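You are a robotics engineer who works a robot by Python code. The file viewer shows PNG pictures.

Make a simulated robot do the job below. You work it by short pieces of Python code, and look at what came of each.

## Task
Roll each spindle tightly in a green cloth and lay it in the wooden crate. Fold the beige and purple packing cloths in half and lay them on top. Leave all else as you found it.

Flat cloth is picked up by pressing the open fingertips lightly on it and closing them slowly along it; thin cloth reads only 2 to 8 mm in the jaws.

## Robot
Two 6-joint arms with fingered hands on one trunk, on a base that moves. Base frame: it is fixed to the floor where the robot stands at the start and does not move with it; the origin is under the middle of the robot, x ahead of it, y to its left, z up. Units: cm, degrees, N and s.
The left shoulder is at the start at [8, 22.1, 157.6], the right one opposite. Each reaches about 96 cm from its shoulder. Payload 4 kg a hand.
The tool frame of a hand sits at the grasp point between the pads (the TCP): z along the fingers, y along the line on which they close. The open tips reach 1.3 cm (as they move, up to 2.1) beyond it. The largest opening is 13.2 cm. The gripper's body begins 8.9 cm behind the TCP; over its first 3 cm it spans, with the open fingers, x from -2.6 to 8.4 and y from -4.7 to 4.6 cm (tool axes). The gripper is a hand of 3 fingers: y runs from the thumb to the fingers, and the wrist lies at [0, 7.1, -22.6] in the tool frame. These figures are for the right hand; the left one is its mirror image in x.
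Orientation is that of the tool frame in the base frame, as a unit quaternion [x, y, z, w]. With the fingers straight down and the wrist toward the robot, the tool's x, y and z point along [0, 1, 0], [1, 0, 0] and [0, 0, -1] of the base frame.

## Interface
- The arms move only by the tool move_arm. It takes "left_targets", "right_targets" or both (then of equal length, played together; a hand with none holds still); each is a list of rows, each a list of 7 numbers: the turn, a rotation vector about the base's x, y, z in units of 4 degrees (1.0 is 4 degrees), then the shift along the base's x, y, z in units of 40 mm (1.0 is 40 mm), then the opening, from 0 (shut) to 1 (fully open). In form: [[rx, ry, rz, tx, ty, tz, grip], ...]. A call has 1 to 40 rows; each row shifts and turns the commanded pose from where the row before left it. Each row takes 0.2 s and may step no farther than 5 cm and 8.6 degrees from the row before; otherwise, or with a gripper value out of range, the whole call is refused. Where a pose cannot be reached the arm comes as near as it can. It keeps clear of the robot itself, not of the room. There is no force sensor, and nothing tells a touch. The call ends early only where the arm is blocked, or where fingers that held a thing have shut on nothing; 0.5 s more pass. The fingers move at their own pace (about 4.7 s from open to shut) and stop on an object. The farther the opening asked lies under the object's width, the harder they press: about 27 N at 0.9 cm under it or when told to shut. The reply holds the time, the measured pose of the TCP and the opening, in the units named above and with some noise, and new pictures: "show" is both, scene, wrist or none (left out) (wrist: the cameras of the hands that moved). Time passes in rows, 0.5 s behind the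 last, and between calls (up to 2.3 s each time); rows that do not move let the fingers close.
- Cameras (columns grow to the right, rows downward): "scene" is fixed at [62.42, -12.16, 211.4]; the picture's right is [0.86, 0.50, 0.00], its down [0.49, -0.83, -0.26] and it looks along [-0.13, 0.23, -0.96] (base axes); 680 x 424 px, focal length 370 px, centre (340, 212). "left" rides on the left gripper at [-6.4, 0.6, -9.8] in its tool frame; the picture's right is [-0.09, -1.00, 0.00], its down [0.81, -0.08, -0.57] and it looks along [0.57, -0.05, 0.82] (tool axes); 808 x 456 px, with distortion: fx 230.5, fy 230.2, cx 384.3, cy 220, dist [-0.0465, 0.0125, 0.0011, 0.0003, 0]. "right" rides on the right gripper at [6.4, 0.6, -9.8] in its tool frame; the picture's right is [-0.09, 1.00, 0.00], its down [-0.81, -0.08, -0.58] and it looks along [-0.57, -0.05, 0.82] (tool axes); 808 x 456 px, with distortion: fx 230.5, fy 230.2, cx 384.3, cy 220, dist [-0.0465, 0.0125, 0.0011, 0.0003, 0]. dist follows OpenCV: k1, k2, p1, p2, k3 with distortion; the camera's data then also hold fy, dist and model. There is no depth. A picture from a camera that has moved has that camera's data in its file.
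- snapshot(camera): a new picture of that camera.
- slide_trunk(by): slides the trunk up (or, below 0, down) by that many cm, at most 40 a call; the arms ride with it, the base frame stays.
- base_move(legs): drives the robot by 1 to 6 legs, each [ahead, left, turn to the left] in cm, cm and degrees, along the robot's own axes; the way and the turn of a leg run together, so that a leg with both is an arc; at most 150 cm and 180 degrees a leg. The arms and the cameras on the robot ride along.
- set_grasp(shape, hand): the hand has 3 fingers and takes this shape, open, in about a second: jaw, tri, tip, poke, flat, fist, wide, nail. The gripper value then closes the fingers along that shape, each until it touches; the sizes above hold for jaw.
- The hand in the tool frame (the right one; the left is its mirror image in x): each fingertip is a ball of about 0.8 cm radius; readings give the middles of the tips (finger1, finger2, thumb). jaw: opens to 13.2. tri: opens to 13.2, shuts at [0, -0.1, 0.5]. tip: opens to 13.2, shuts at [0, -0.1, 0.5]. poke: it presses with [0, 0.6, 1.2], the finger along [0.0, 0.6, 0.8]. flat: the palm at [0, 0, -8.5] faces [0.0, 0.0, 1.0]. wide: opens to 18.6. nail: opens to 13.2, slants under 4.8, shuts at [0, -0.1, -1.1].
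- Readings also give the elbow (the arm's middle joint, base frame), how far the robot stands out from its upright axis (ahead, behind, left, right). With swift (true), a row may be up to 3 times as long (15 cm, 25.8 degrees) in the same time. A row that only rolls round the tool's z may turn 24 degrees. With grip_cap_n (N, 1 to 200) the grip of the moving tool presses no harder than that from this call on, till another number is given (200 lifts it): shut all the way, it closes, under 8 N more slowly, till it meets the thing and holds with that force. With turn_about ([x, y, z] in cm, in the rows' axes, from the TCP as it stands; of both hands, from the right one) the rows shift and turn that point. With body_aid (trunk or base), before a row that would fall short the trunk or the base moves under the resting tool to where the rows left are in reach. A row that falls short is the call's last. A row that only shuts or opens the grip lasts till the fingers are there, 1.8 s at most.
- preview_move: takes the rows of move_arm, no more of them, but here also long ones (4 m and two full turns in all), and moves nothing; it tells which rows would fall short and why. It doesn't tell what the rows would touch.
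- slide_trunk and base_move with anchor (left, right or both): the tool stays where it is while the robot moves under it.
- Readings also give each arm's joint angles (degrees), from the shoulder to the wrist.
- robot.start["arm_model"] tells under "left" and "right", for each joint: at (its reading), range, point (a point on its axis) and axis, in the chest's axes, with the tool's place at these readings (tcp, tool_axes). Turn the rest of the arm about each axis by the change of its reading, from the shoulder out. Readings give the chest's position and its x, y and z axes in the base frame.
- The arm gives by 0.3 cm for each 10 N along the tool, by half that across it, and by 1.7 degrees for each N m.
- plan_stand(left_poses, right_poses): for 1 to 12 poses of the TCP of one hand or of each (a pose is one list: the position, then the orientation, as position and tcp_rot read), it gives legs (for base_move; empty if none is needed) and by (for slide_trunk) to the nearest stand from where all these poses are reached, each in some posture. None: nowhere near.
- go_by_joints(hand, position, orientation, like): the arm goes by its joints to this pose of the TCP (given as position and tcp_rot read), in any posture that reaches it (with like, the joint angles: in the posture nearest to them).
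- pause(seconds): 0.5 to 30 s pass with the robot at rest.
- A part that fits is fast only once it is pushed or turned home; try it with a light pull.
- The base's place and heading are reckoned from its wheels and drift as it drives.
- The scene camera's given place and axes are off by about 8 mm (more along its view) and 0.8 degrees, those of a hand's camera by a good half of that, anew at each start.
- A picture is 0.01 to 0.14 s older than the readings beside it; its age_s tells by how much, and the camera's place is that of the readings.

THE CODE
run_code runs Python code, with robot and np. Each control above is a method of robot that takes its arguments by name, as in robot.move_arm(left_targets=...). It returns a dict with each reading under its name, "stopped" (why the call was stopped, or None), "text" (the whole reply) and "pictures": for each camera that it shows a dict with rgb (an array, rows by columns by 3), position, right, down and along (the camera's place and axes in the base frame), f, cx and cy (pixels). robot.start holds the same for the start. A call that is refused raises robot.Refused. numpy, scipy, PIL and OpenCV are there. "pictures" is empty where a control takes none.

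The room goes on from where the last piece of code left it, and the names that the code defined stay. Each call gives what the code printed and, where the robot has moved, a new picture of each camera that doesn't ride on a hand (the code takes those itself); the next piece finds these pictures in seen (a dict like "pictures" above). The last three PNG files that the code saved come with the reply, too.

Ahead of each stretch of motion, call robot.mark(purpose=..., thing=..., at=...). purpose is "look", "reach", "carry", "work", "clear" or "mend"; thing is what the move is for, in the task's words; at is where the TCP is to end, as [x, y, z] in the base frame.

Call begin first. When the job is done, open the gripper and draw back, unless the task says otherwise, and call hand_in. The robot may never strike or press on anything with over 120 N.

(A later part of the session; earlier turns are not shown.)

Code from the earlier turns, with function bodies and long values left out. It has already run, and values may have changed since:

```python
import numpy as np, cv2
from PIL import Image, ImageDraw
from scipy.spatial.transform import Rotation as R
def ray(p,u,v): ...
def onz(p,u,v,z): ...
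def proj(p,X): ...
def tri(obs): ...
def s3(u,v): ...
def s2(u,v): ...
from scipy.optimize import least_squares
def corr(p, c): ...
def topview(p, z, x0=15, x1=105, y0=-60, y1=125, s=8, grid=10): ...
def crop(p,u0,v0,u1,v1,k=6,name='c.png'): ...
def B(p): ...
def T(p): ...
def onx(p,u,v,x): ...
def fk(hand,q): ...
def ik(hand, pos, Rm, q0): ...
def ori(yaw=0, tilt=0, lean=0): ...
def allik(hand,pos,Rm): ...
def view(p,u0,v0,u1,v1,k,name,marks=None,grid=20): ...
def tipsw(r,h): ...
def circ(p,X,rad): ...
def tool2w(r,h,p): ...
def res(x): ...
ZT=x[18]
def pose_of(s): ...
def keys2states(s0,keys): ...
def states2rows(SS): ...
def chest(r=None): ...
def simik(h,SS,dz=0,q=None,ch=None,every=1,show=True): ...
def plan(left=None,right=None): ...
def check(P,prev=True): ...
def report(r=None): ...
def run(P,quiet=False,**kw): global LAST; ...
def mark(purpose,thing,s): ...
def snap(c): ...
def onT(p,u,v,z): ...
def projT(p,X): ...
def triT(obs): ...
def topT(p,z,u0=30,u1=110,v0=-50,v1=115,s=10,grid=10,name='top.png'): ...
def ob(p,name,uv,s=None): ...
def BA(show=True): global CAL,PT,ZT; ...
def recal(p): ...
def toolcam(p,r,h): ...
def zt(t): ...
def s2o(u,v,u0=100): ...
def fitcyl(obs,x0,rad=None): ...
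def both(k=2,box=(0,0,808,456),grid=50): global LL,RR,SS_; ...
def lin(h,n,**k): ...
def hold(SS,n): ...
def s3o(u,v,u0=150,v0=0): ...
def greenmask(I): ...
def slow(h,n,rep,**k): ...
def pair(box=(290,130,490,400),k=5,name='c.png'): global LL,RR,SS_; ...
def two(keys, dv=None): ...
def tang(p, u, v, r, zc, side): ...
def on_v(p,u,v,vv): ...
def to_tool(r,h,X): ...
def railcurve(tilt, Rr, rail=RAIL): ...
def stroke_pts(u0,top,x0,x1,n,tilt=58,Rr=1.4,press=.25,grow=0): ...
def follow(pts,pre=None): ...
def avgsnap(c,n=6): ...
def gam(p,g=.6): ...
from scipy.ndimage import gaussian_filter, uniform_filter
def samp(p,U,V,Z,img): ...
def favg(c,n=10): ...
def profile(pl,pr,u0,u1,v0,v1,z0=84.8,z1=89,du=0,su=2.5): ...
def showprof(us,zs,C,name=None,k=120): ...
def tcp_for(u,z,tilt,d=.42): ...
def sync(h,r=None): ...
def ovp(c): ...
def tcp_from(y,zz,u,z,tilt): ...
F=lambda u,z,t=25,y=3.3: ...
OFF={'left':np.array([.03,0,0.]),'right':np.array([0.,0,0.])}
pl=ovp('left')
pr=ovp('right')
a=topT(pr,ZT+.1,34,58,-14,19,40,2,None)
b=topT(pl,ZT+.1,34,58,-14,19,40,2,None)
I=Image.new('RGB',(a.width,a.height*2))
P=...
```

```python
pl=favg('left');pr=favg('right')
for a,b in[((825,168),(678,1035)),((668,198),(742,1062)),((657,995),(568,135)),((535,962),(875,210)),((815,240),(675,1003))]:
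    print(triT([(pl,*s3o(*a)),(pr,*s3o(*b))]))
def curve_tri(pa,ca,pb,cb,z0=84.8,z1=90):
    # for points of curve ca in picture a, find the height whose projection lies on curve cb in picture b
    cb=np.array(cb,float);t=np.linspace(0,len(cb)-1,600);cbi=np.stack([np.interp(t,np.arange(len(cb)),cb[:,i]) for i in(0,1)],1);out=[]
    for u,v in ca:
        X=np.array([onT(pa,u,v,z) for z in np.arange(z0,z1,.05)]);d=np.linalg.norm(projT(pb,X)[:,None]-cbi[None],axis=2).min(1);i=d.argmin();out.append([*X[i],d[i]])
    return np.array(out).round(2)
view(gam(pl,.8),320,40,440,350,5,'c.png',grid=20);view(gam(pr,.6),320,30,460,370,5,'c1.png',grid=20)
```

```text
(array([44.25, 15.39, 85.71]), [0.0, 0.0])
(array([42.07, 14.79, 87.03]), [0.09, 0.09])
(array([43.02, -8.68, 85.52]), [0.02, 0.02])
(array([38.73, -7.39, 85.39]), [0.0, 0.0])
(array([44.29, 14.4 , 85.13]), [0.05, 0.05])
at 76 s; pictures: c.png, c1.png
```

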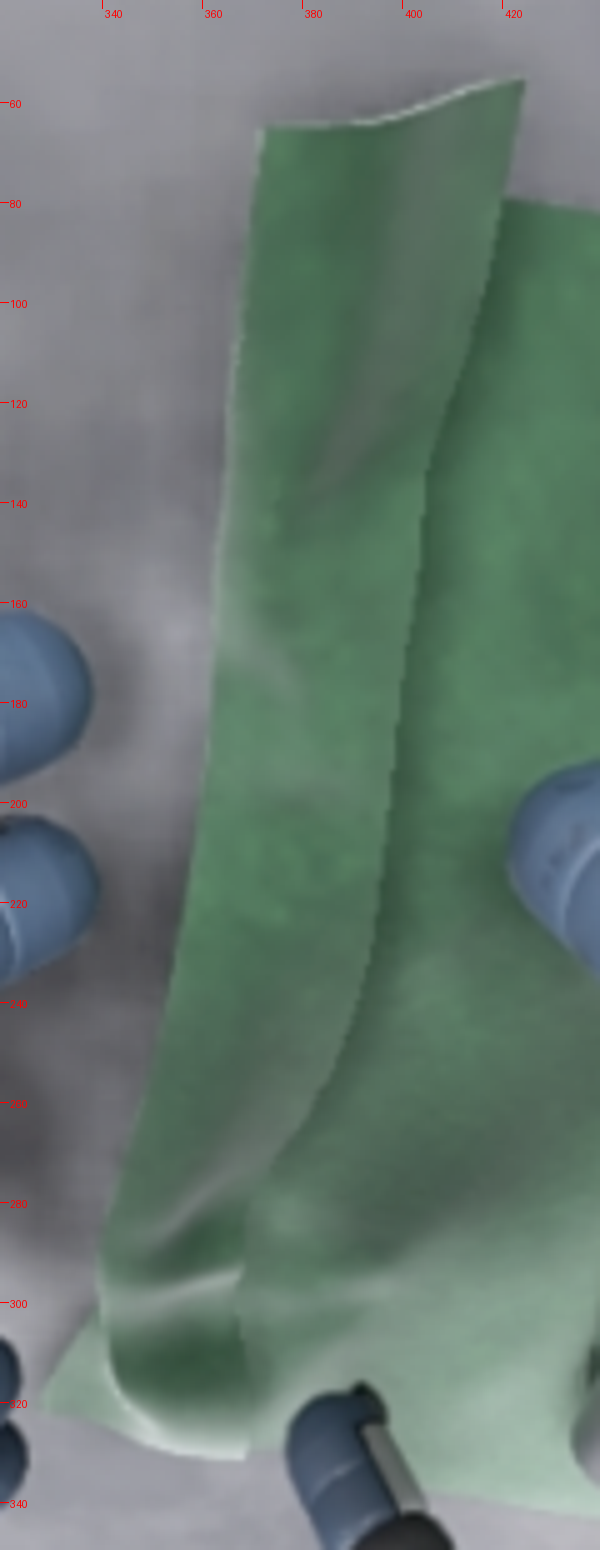

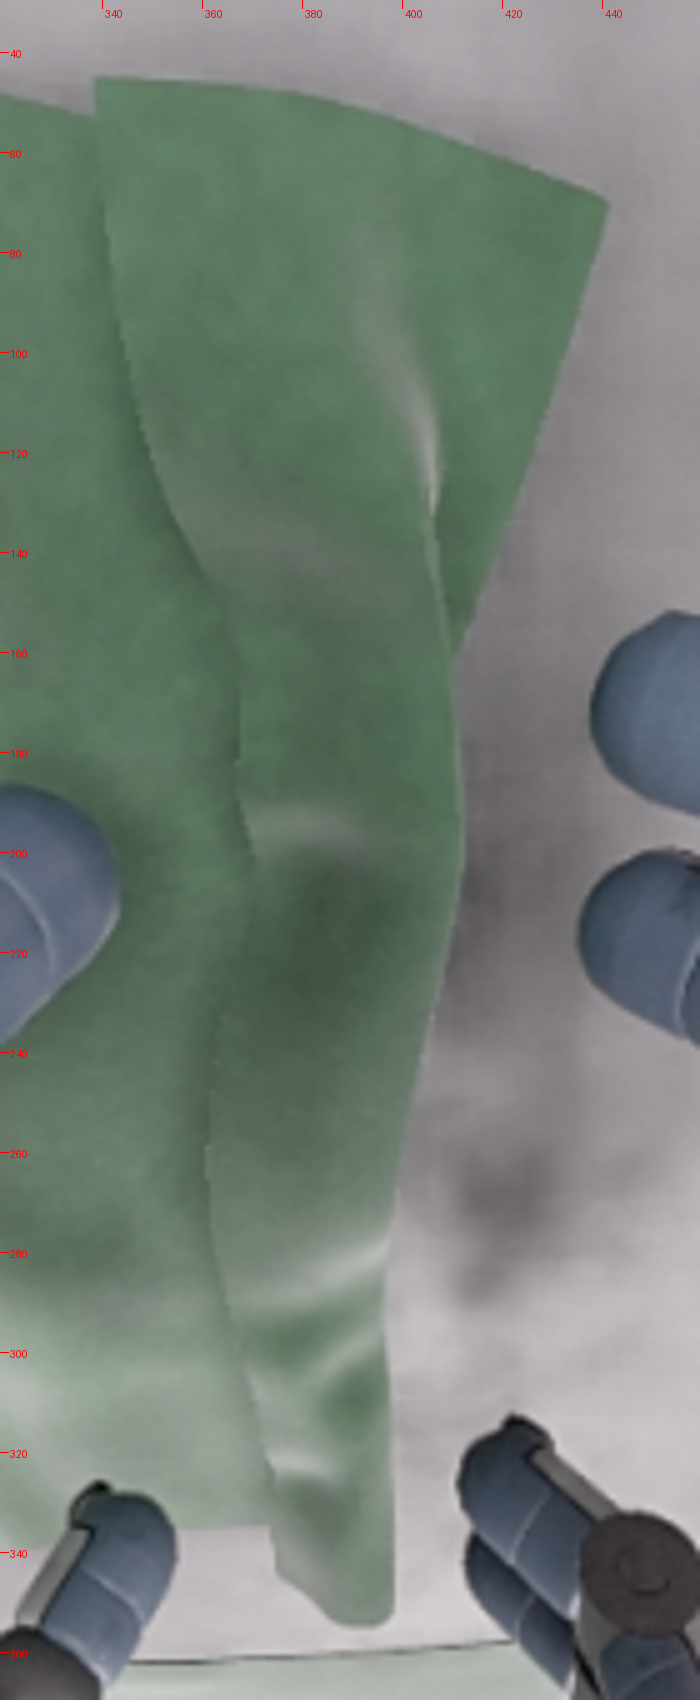

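```python
def dense(pl,pr,u0,u1,v0,v1,z0,z1,st=.08,win=(4,9),dz=.06):
    U,V=np.meshgrid(np.arange(u1,u0,-st),np.arange(v1,v0,-st),indexing='ij');zs=np.arange(z0,z1,dz);C=[]
    il=np.log(pl['fl'][...,1]+5);ir=np.log(pr['fl'][...,1]+5)
    for z in zs:
        a=samp(pl,U,V,np.full(U.shape,z),il);b=samp(pr,U,V,np.full(U.shape,z),ir)
        a=gaussian_filter(a,.8)-gaussian_filter(a,(1,7));b=gaussian_filter(b,.8)-gaussian_filter(b,(1,7))
        a=np.tanh(a/.02);b=np.tanh(b/.02)
        f=lambda x:gaussian_filter(x,win)
        C.append(f(a*b)/np.sqrt(f(a*a)*f(b*b)+1e-9))
    C=gaussian_filter(np.array(C),(1,0,0));return U,V,zs[C.argmax(0)],C.max(0)
print(curve_tri(pr,[(340,45),(360,46),(380,49),(400,54),(420,62),(438,69)],pl,[(368,331),(361,330.5),(352,327.5),(342,324.5),(328,321)]))
print(curve_tri(pr,[(393,85),(398,100),(403,112),(406,130),(408,150)],pl,[(358,327),(350,322),(344,315),(341,305),(339,292)]))
view(gam(pl,.9),320,270,390,345,14,'c.png',grid=10)
```

```text
[[43.01 -8.67 85.5   0.76]
 [42.19 -8.55 85.55  0.03]
 [41.37 -8.38 85.45  0.1 ]
 [40.53 -8.13 85.4   0.15]
 [39.68 -7.76 85.4   0.17]
 [38.9  -7.43 85.45  0.15]]
[[40.92 -6.98 85.5   0.07]
 [40.75 -6.36 85.65  0.02]
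 [40.55 -5.83 85.7   0.13]
 [40.47 -5.06 85.95  0.07]
 [40.43 -4.16 86.2   0.09]]
at 76 s; pictures: c.png
```

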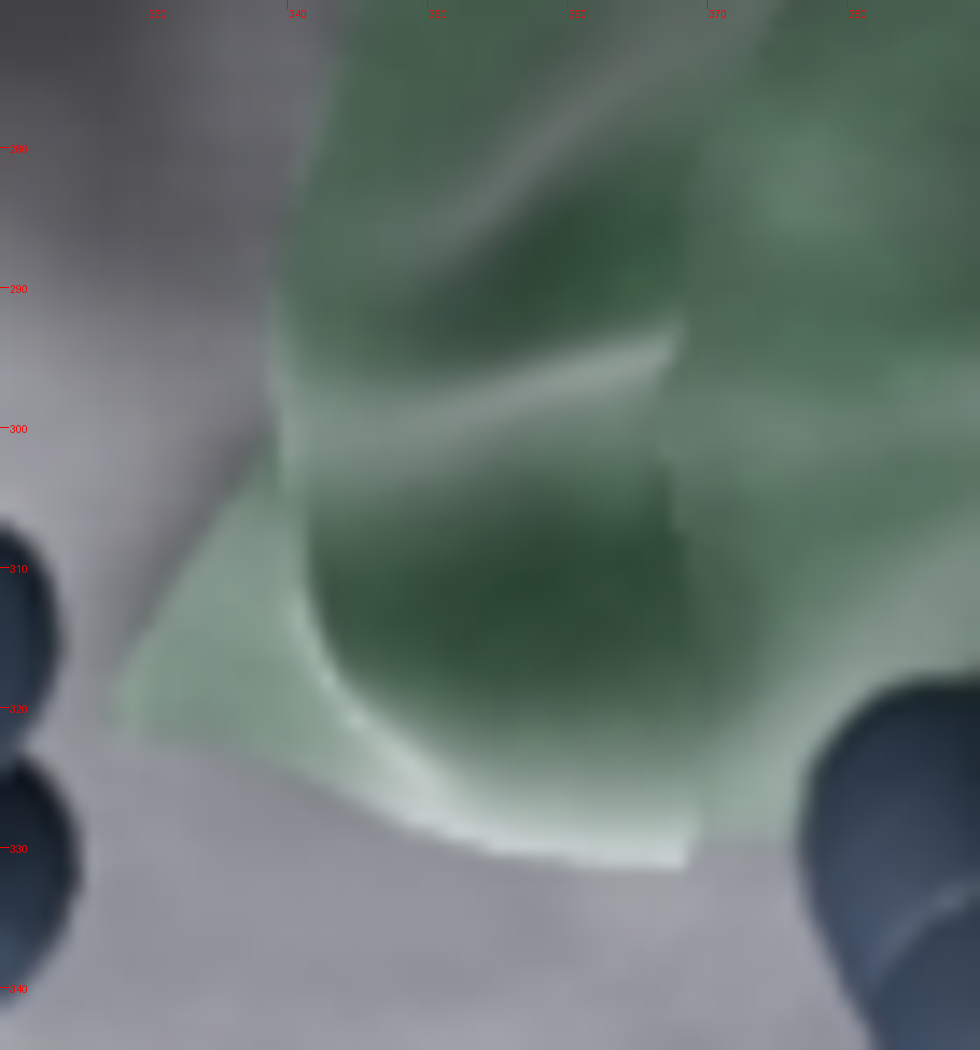

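```python
P=plan(left=[(5,dict(u=42.75,v=9.0,z=86.33,g=3.4))],right=[(5,dict(u=41.0,v=-2.9,z=86.3,g=3.4))])
r=run(P,grip_cap_n=12)
mark('work','green cloth',[41.0,-2.9,86.4])
P=plan(right=slow('right',7,2,z=86.15,g=.8),left=slow('left',7,2,z=86.18,g=.8))
r=run(P)
pair((270,20,510,400),4)
```

```text
left cmd [  42.75    9.     86.33 -180.     -1.5     0.      3.4 ] off [ 0.06 -0.01  0.19] [-0.1 -0.4 -0.1] w 3.39 tips [[-1.18, 2.52, 0.47], [1.2, 2.49, 0.45], [0.04, -2.67, 0.36]] q [-16.1, -16.4, 113.8, -17.3, -62.4, -151.8]
right cmd [ 41.   -2.9  86.3 180.   -1.5   0.    3.4] off [ 0.01 -0.06  0.19] [-0.1 -0.2 -0.3] w 3.47 tips [[1.18, 2.63, 0.58], [-1.13, 2.52, 0.48], [0.01, -2.46, 0.41]] q [-42.8, -3.3, 101.7, -22.5, -66.5, -142.7]
t 77.5 chest [0.07, 0.04, 145.65] base [0.04, -0.04, -0.0]
left cmd [  42.75    9.     86.18 -180.     -1.5     0.      0.8 ] off [ 0.01 -0.07  0.13] [-0.1  0.1 -0.1] w 0.55 tips [[-1.14, 0.78, 0.42], [1.22, 0.77, 0.39], [-0.01, -0.86, 0.19]] q [-16.2, -16.3, 113.5, -17.2, -62.4, -151.8]
right cmd [ 41.    -2.9   86.15 180.    -1.5    0.     0.8 ] off [-0.   -0.09  0.17] [ 0.   0.  -0.3] w 0.51 tips [[1.19, 0.75, 0.37], [-1.26, 0.8, 0.41], [-0.05, -0.68, 0.22]] q [-42.7, -3.3, 101.4, -22.4, -66.4, -142.7]
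t 81.6 chest [0.09, 0.04, 145.65] base [0.04, -0.04, -0.0]
at 82 s; pictures: scene, c.png
```

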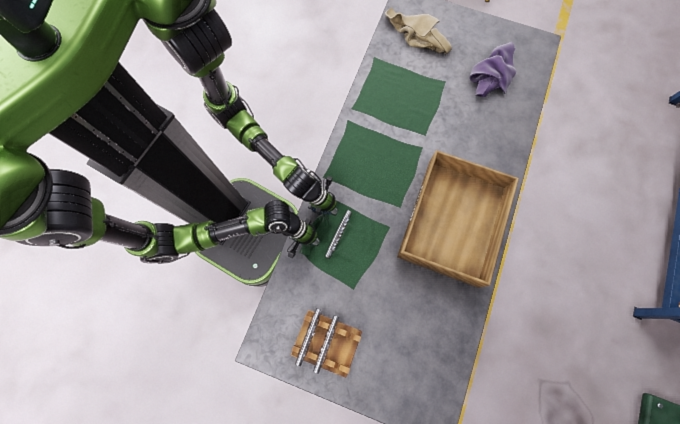

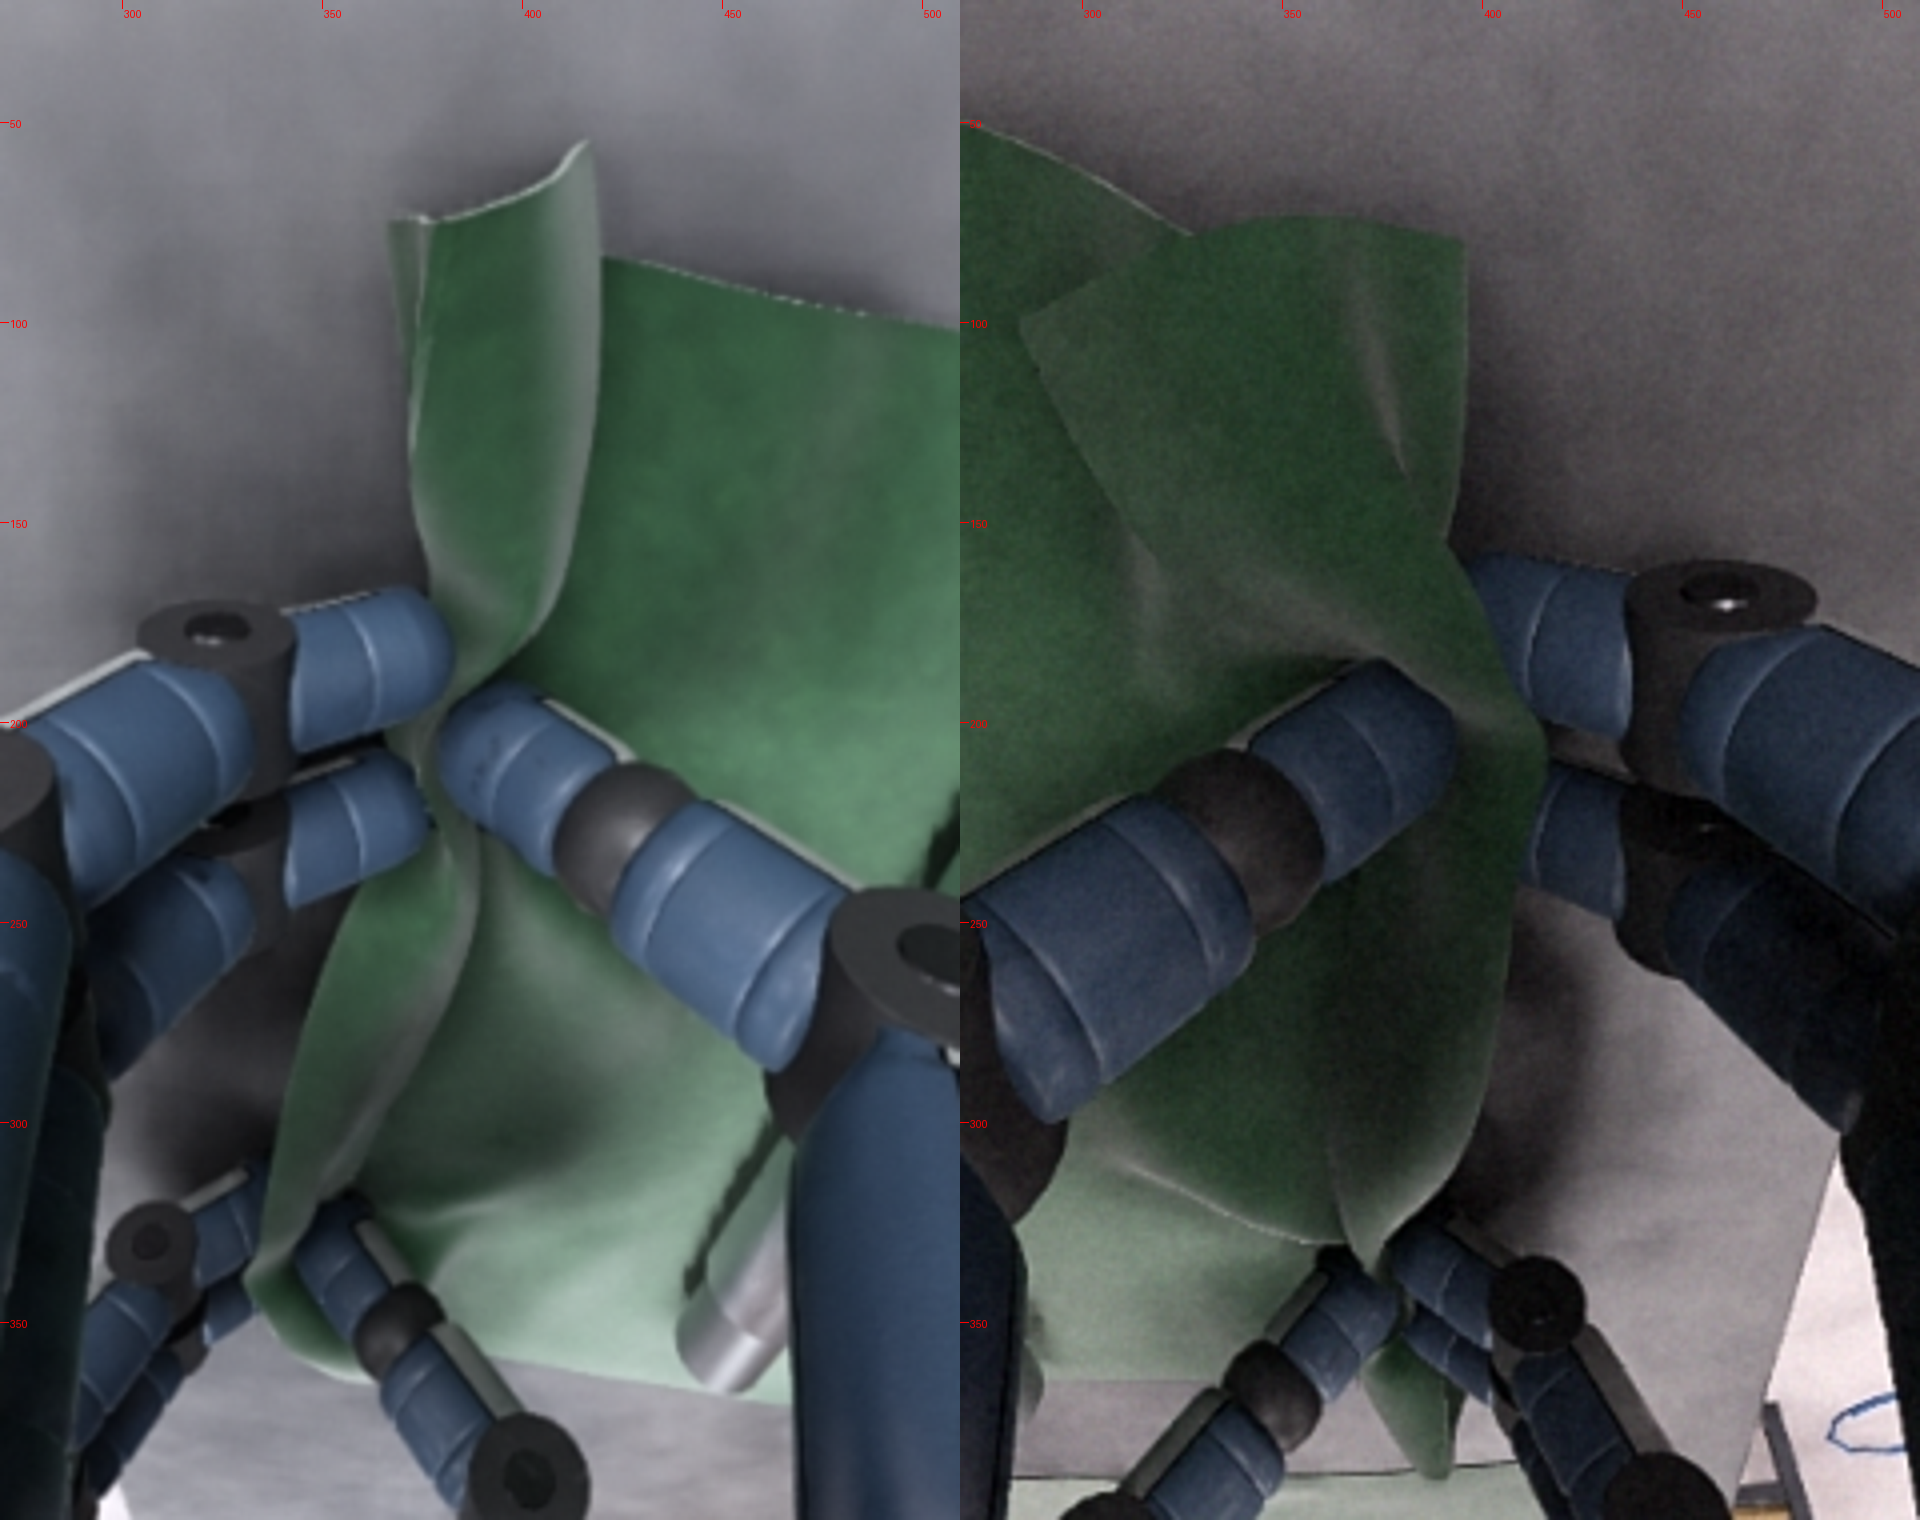

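```python
P=plan(right=hold(slow('right',2,1,g=0),2),left=hold(slow('left',2,1,g=0),2))
r=run(P,quiet=True)
P=plan(left=[(3,dict(u=43.2,z=87.6)),(5,dict(u=46.3,z=89.2,v=8.9))],right=[(3,dict(u=41.6,z=87.6)),(5,dict(u=45.3,z=89.2,v=-2.9))])
r=run(P)
both(3,(150,0,650,400))
```

```text
left cmd [  46.3    8.9   89.2 -180.    -1.5    0.     0. ] off [-0.03 -0.05 -0.07] [-0.1  0.1 -0.1] w 0.39 tips [[-1.23, 0.57, 0.37], [1.25, 0.65, 0.4], [0.02, -0.59, 0.09]] q [-13.6, -11.1, 113.8, -14.8, -67.1, -156.2]
right cmd [ 45.3  -2.9  89.2 180.   -1.5   0.    0. ] off [ 0.   -0.07 -0.01] [-0.   0.1 -0.3] w 0.35 tips [[1.31, 0.67, 0.4], [-1.13, 0.69, 0.35], [-0.05, -0.53, 0.15]] q [-39.3, 2.5, 99.9, -19.9, -69.3, -147.8]
t 84.9 chest [0.21, 0.06, 145.64] base [0.04, -0.04, -0.0]
at 85 s; pictures: scene, r.png, l.png
```

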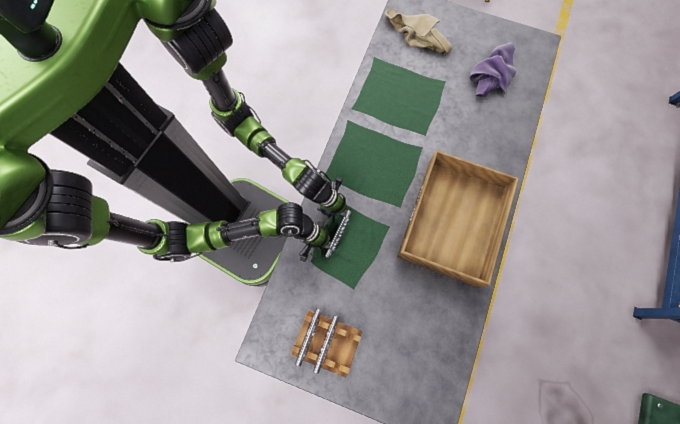

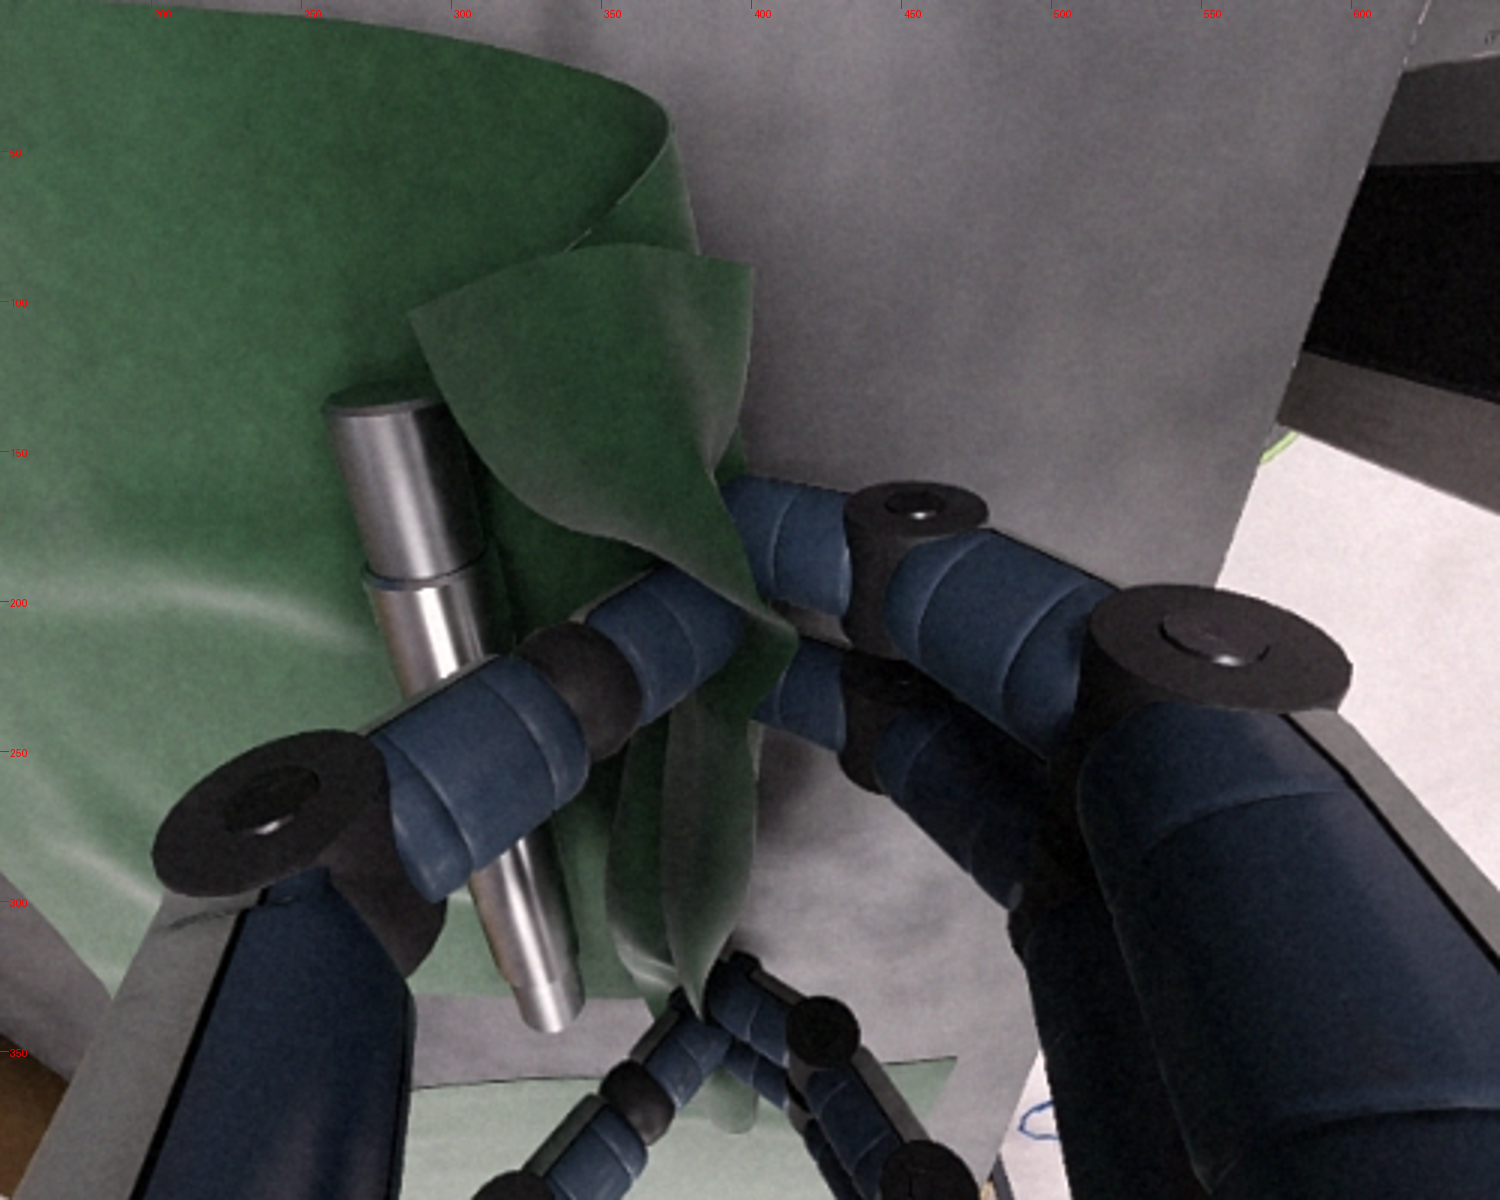

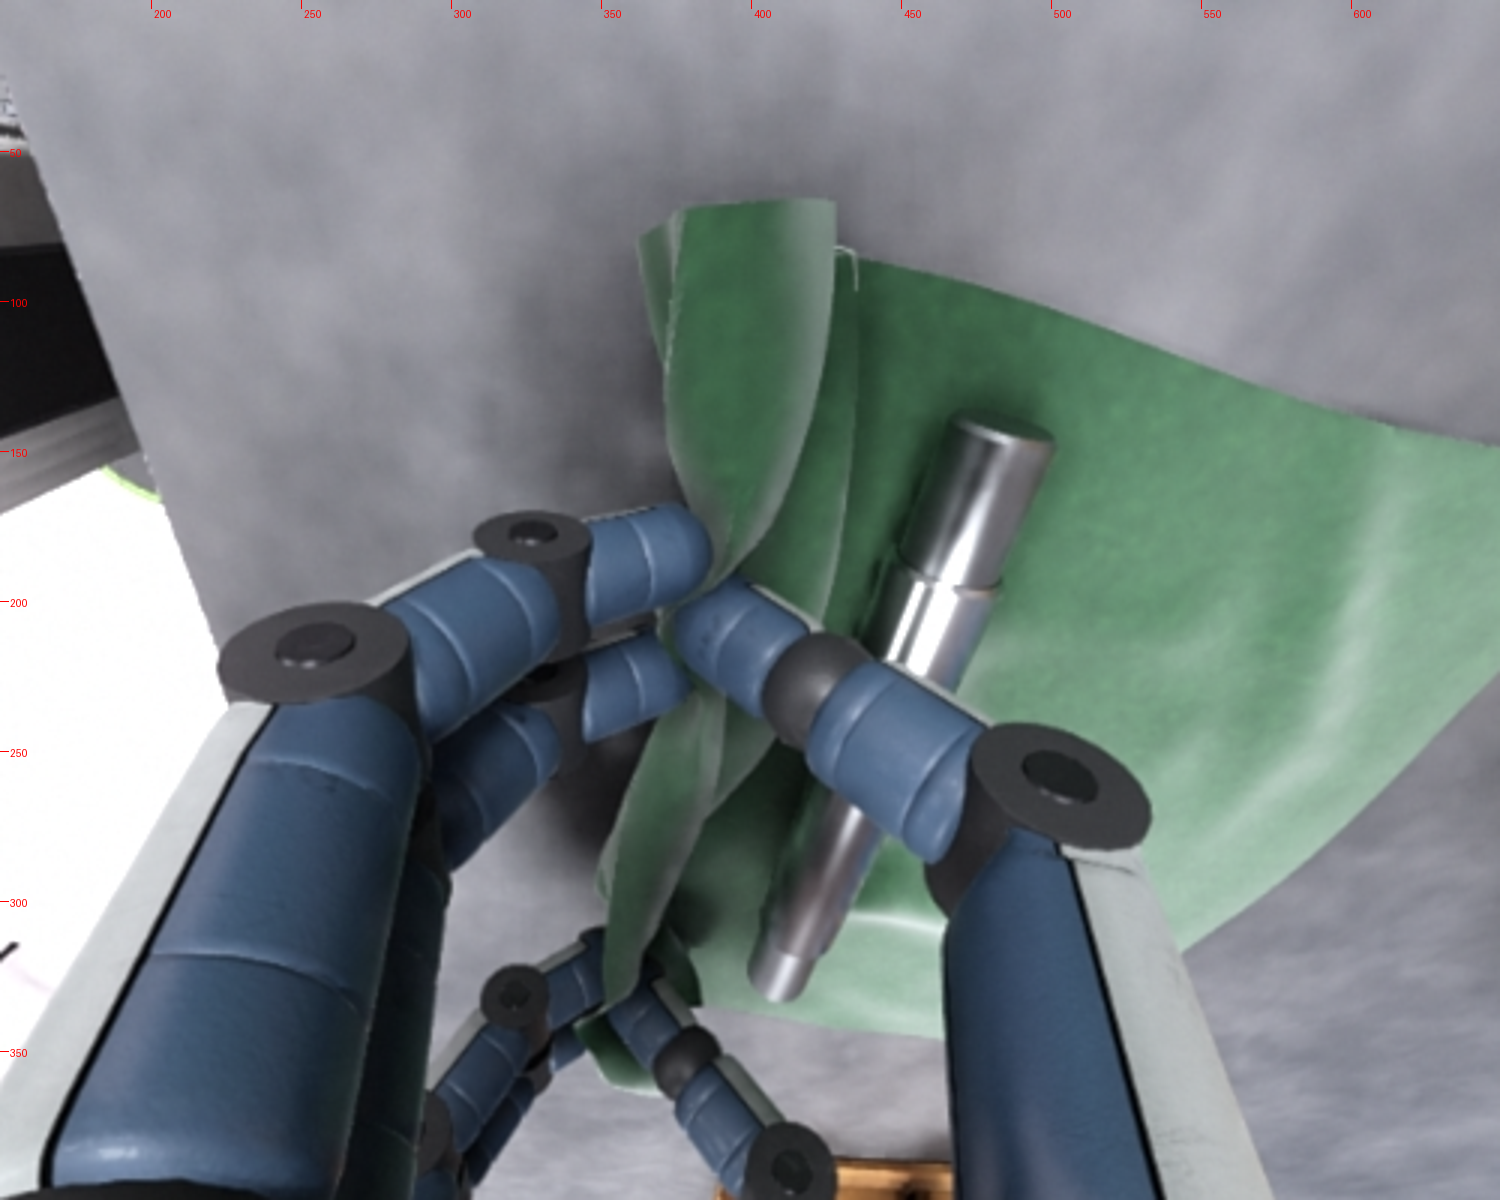

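```python
print(triT([(RR,*s3o(390,400)),(LL,*s3o(775,980))]),triT([(LL,*s3o(1003,428)),(RR,*s3o(552,1012))]))
topT(ovp('scene'),ZT,32,74,-16,22,25,2,'c2.png')
```

```text
(array([50.2 , -5.91, 86.59]), [0.02, 0.02]) (array([51.52, 11.81, 86.61]), [0.1, 0.1])
at 85 s; pictures: c2.png
```

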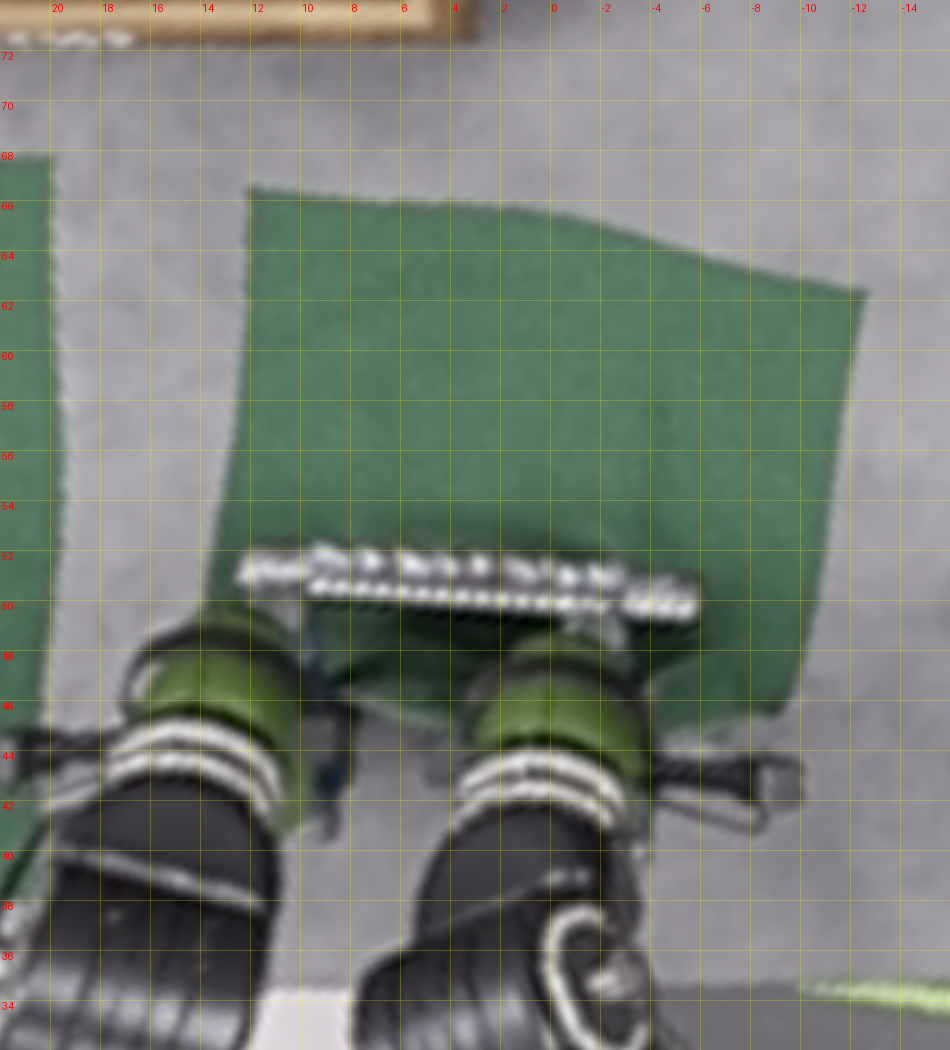

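```python
FR=dict(u=50.86,v=2.95,psi=-4.5)
def eul(M,guess):
    return least_squares(lambda x:R.from_matrix(ori(*x)@M.T).as_rotvec(),guess).x
def lstate(h,a,b,z,tilt,g,lean=0):
    sg=1 if h=='left' else -1;ps=np.radians(FR['psi']);b=b*sg+FR.get('b0',0)
    M=R.from_euler('z',ps).as_matrix()@ori(180,tilt,lean*sg);e=eul(M,[-180*sg+FR['psi'],tilt,lean*sg])
    return np.r_[np.array([FR['u']+a*np.cos(ps)-b*np.sin(ps),FR['v']+a*np.sin(ps)+b*np.cos(ps),z])-OFF[h],e,g]
CUR=dict(a=-5,b=5.9,z=89.2,tilt=-1.5,g=0)
def twoL(keys,hands=('left','right')):
    global CUR_NEXT
    c=dict(CUR);ks={h:[] for h in hands}
    for n,k in keys:
        c.update(k)
        for h in hands: ks[h].append((n,lstate(h,**c)))
    CUR_NEXT=c
    return plan(**ks)
def runL(P,**kw):
    r=run(P,**kw);CUR.update(CUR_NEXT);return r
OFF={'left':np.array([-.02,-.04,-.05]),'right':np.array([0.,-.07,0.])}
P=twoL([(4,dict(a=-1.5,z=90.4,tilt=-4)),(4,dict(a=2.3,z=90.0,tilt=-11)),(3,dict(a=3.7,z=88.2,tilt=-19)),(3,dict(a=3.3,z=86.9,tilt=-25)),(7,dict(a=-0.6,z=86.85))])
assert check(P)
```

```text
left 21 rows, max turn 2.9, max shift 1.2
left ik err max 0.00 at 14 min [ -13.  -11.   80.  -15.  -83. -170.] max [  -6.   16.  113.   -3.  -67. -156.] step [1. 3. 4. 2. 1. 3.] end [  -7.   10.   88.   -3.  -83. -169.]
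right 21 rows, max turn 2.9, max shift 1.3
right ik err max 0.00 at 20 min [ -39.    3.   58.  -20.  -79. -154.] max [ -29.   30.   99.   -6.  -69. -147.] step [1. 3. 5. 2. 1. 1.] end [ -31.   23.   69.   -7.  -79. -153.]
every row is in reach
left fingertips at the last pose, as now bent (base frame): [[48.0, 17.8, 86.8], [48.2, 15.4, 86.8], [49.3, 16.7, 86.5]]
right fingertips at the last pose, as now bent (base frame): [[49.0, 3.6, 86.8], [48.8, 6.0, 86.8], [50.1, 4.9, 86.5]]
at 85 s; pictures: scene
```

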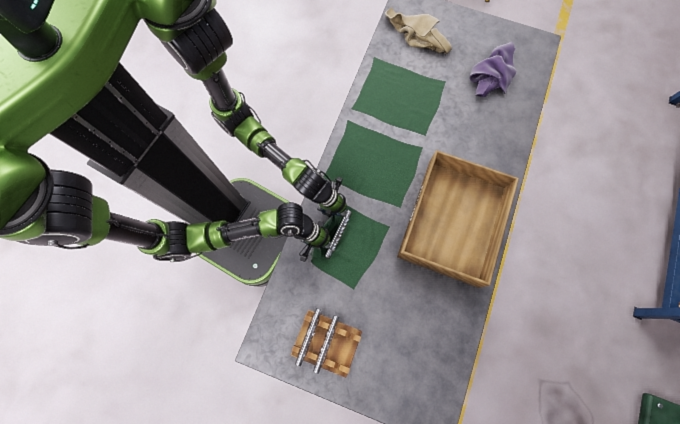

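```python
mark('work','green cloth round the spindle',P['right'][-1])
r=runL(P)
both(3,(150,0,650,400))
```

```text
left cmd [  50.74    8.92   86.9  -184.08  -24.93    1.9     0.  ] off [ 0.05 -0.04 -0.04] [-0.1 -0.1  0.2] w 0.35 tips [[-1.19, 0.56, 0.33], [1.25, 0.65, 0.4], [0.02, -0.59, 0.09]] q [-6.9, 8.9, 89.5, -3.0, -83.5, -168.6]
right cmd [ 49.8   -2.81  86.85 175.92 -24.93   1.9    0.  ] off [ 0.05 -0.04 -0.01] [-0.3 -0.   0. ] w 0.35 tips [[1.31, 0.67, 0.4], [-1.13, 0.69, 0.35], [-0.05, -0.53, 0.15]] q [-31.5, 22.4, 70.5, -7.2, -79.6, -152.4]
t 89.8 chest [0.37, 0.08, 145.64] base [0.04, -0.04, -0.0]
at 90 s; pictures: scene, r.png, l.png
```

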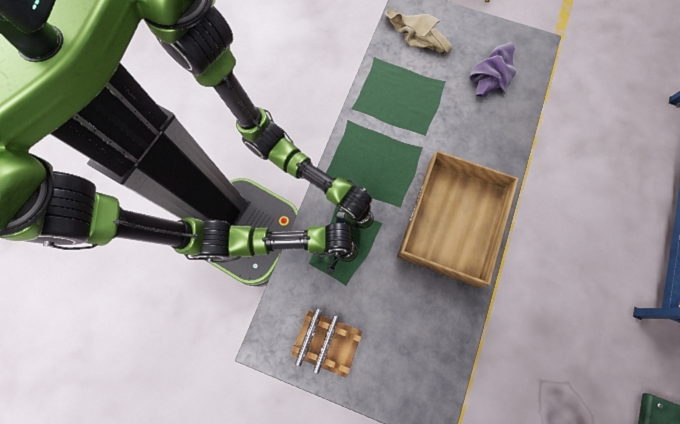

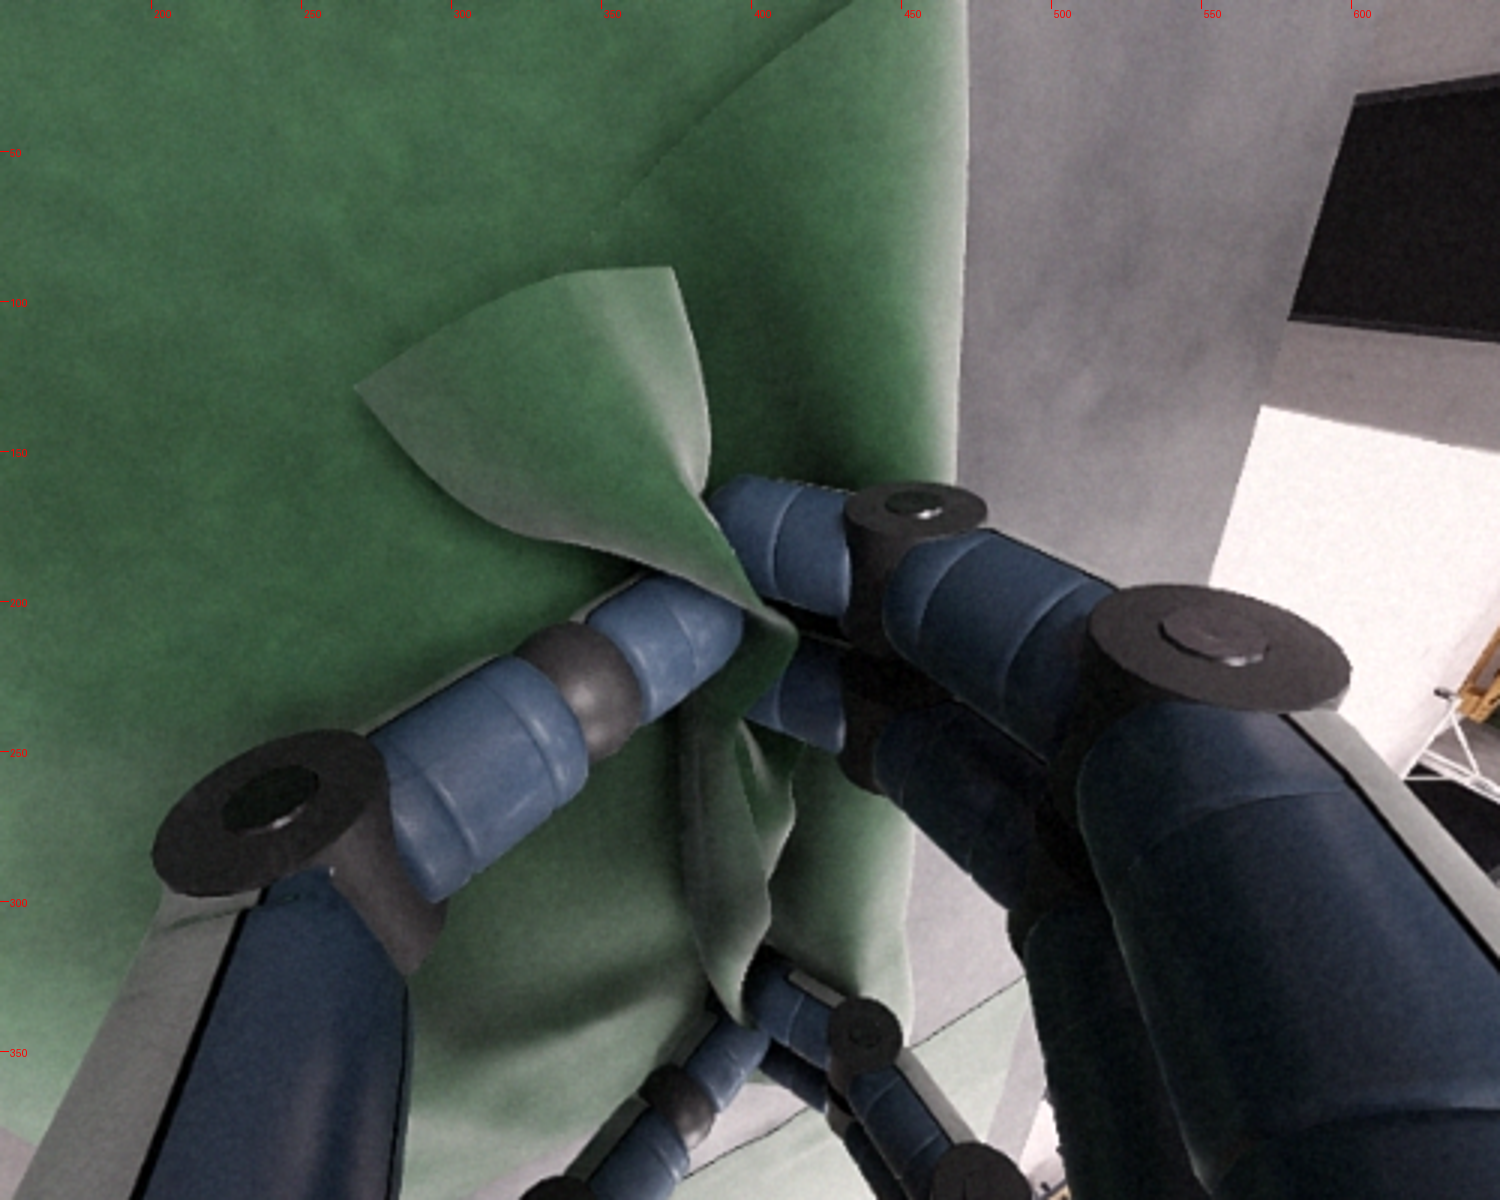

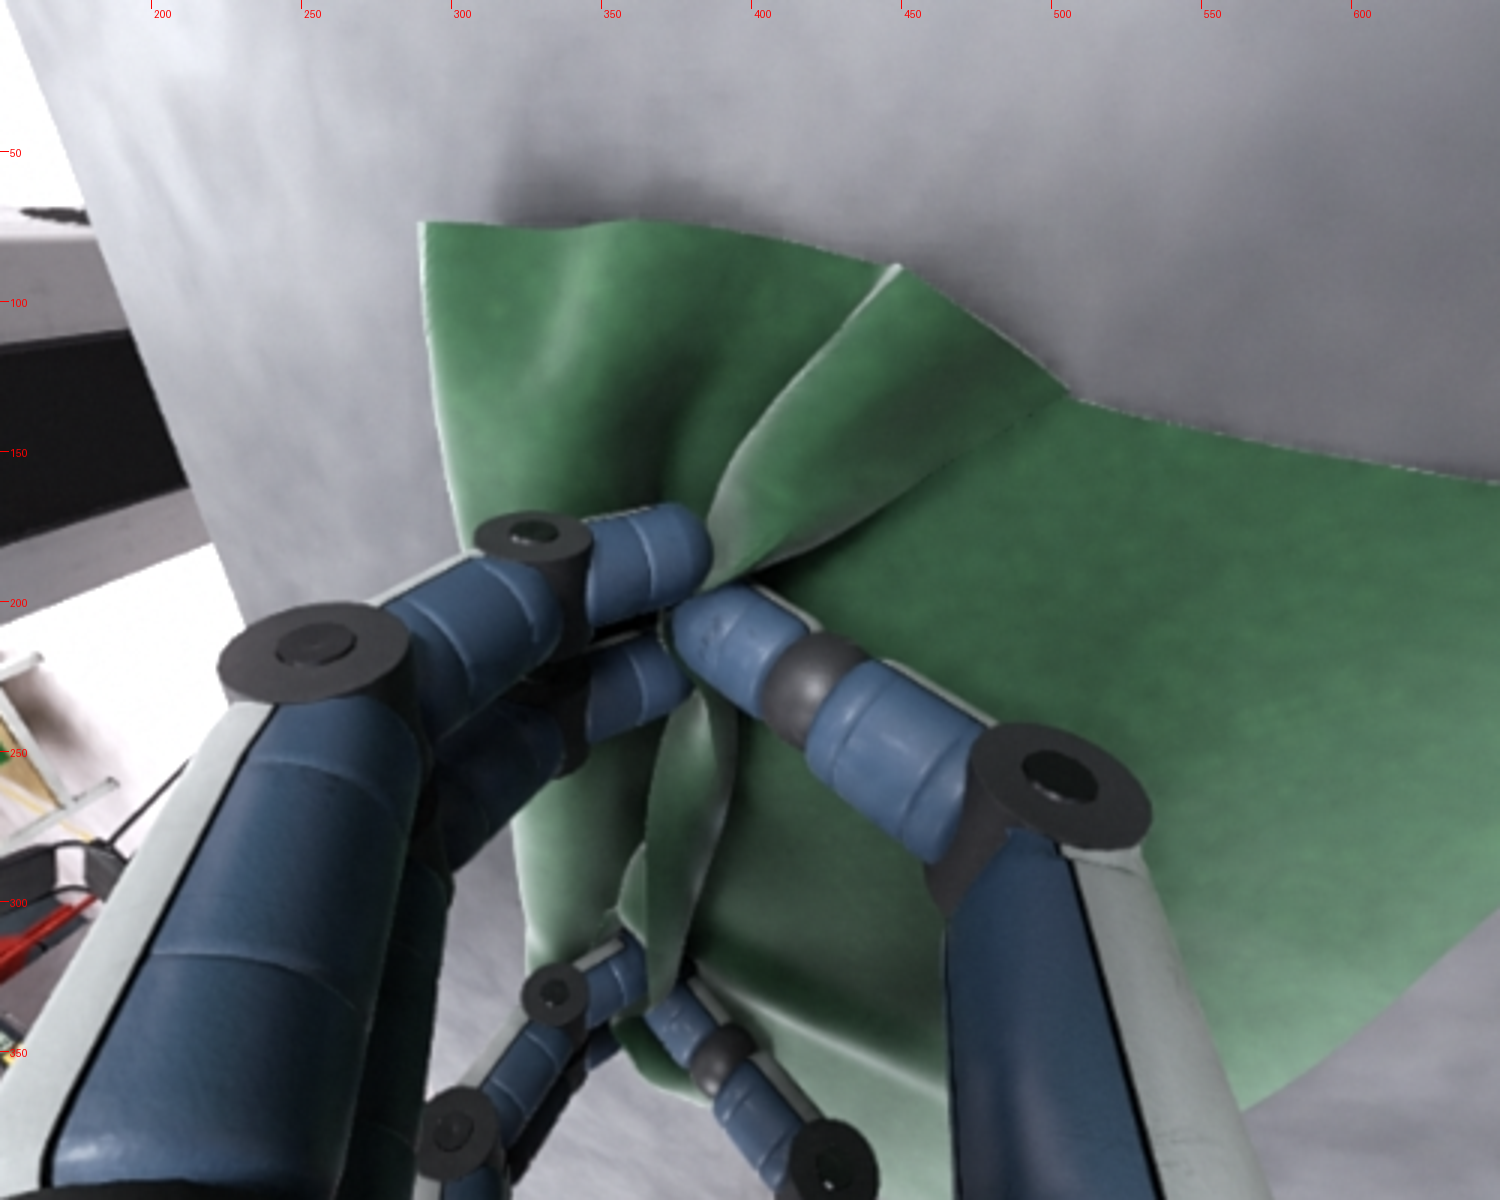

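```python
print('rear R',[tang(RR,*s3o(*a),1.3,86.5,-1) for a in[(968,20),(964,250),(958,470),(913,840),(906,930),(912,1030)]])
print('rear L',[tang(LL,*s3o(*a),1.3,86.5,-1) for a in[(420,225),(440,440),(462,550),(515,830),(528,960)]])
pl=favg('left');pr=favg('right')
us,zs,C=profile(pl,pr,43,52,0.5,5.5);showprof(us,zs,C,'c1.png')
topT(ovp('scene'),ZT,32,74,-16,22,25,2,'c2.png')
```

```text
rear R [(np.float64(47.49), np.float64(-9.0)), (np.float64(47.41), np.float64(-6.9)), (np.float64(47.34), np.float64(-4.1)), (np.float64(47.95), np.float64(3.7)), (np.float64(48.06), np.float64(7.0)), (np.float64(47.73), np.float64(12.3))]
rear L [(np.float64(47.95), np.float64(14.4)), (np.float64(47.65), np.float64(11.4)), (np.float64(47.71), np.float64(9.5)), (np.float64(47.78), np.float64(2.6)), (np.float64(47.36), np.float64(-2.6))]
at 90 s; pictures: c1.png, c2.png
```

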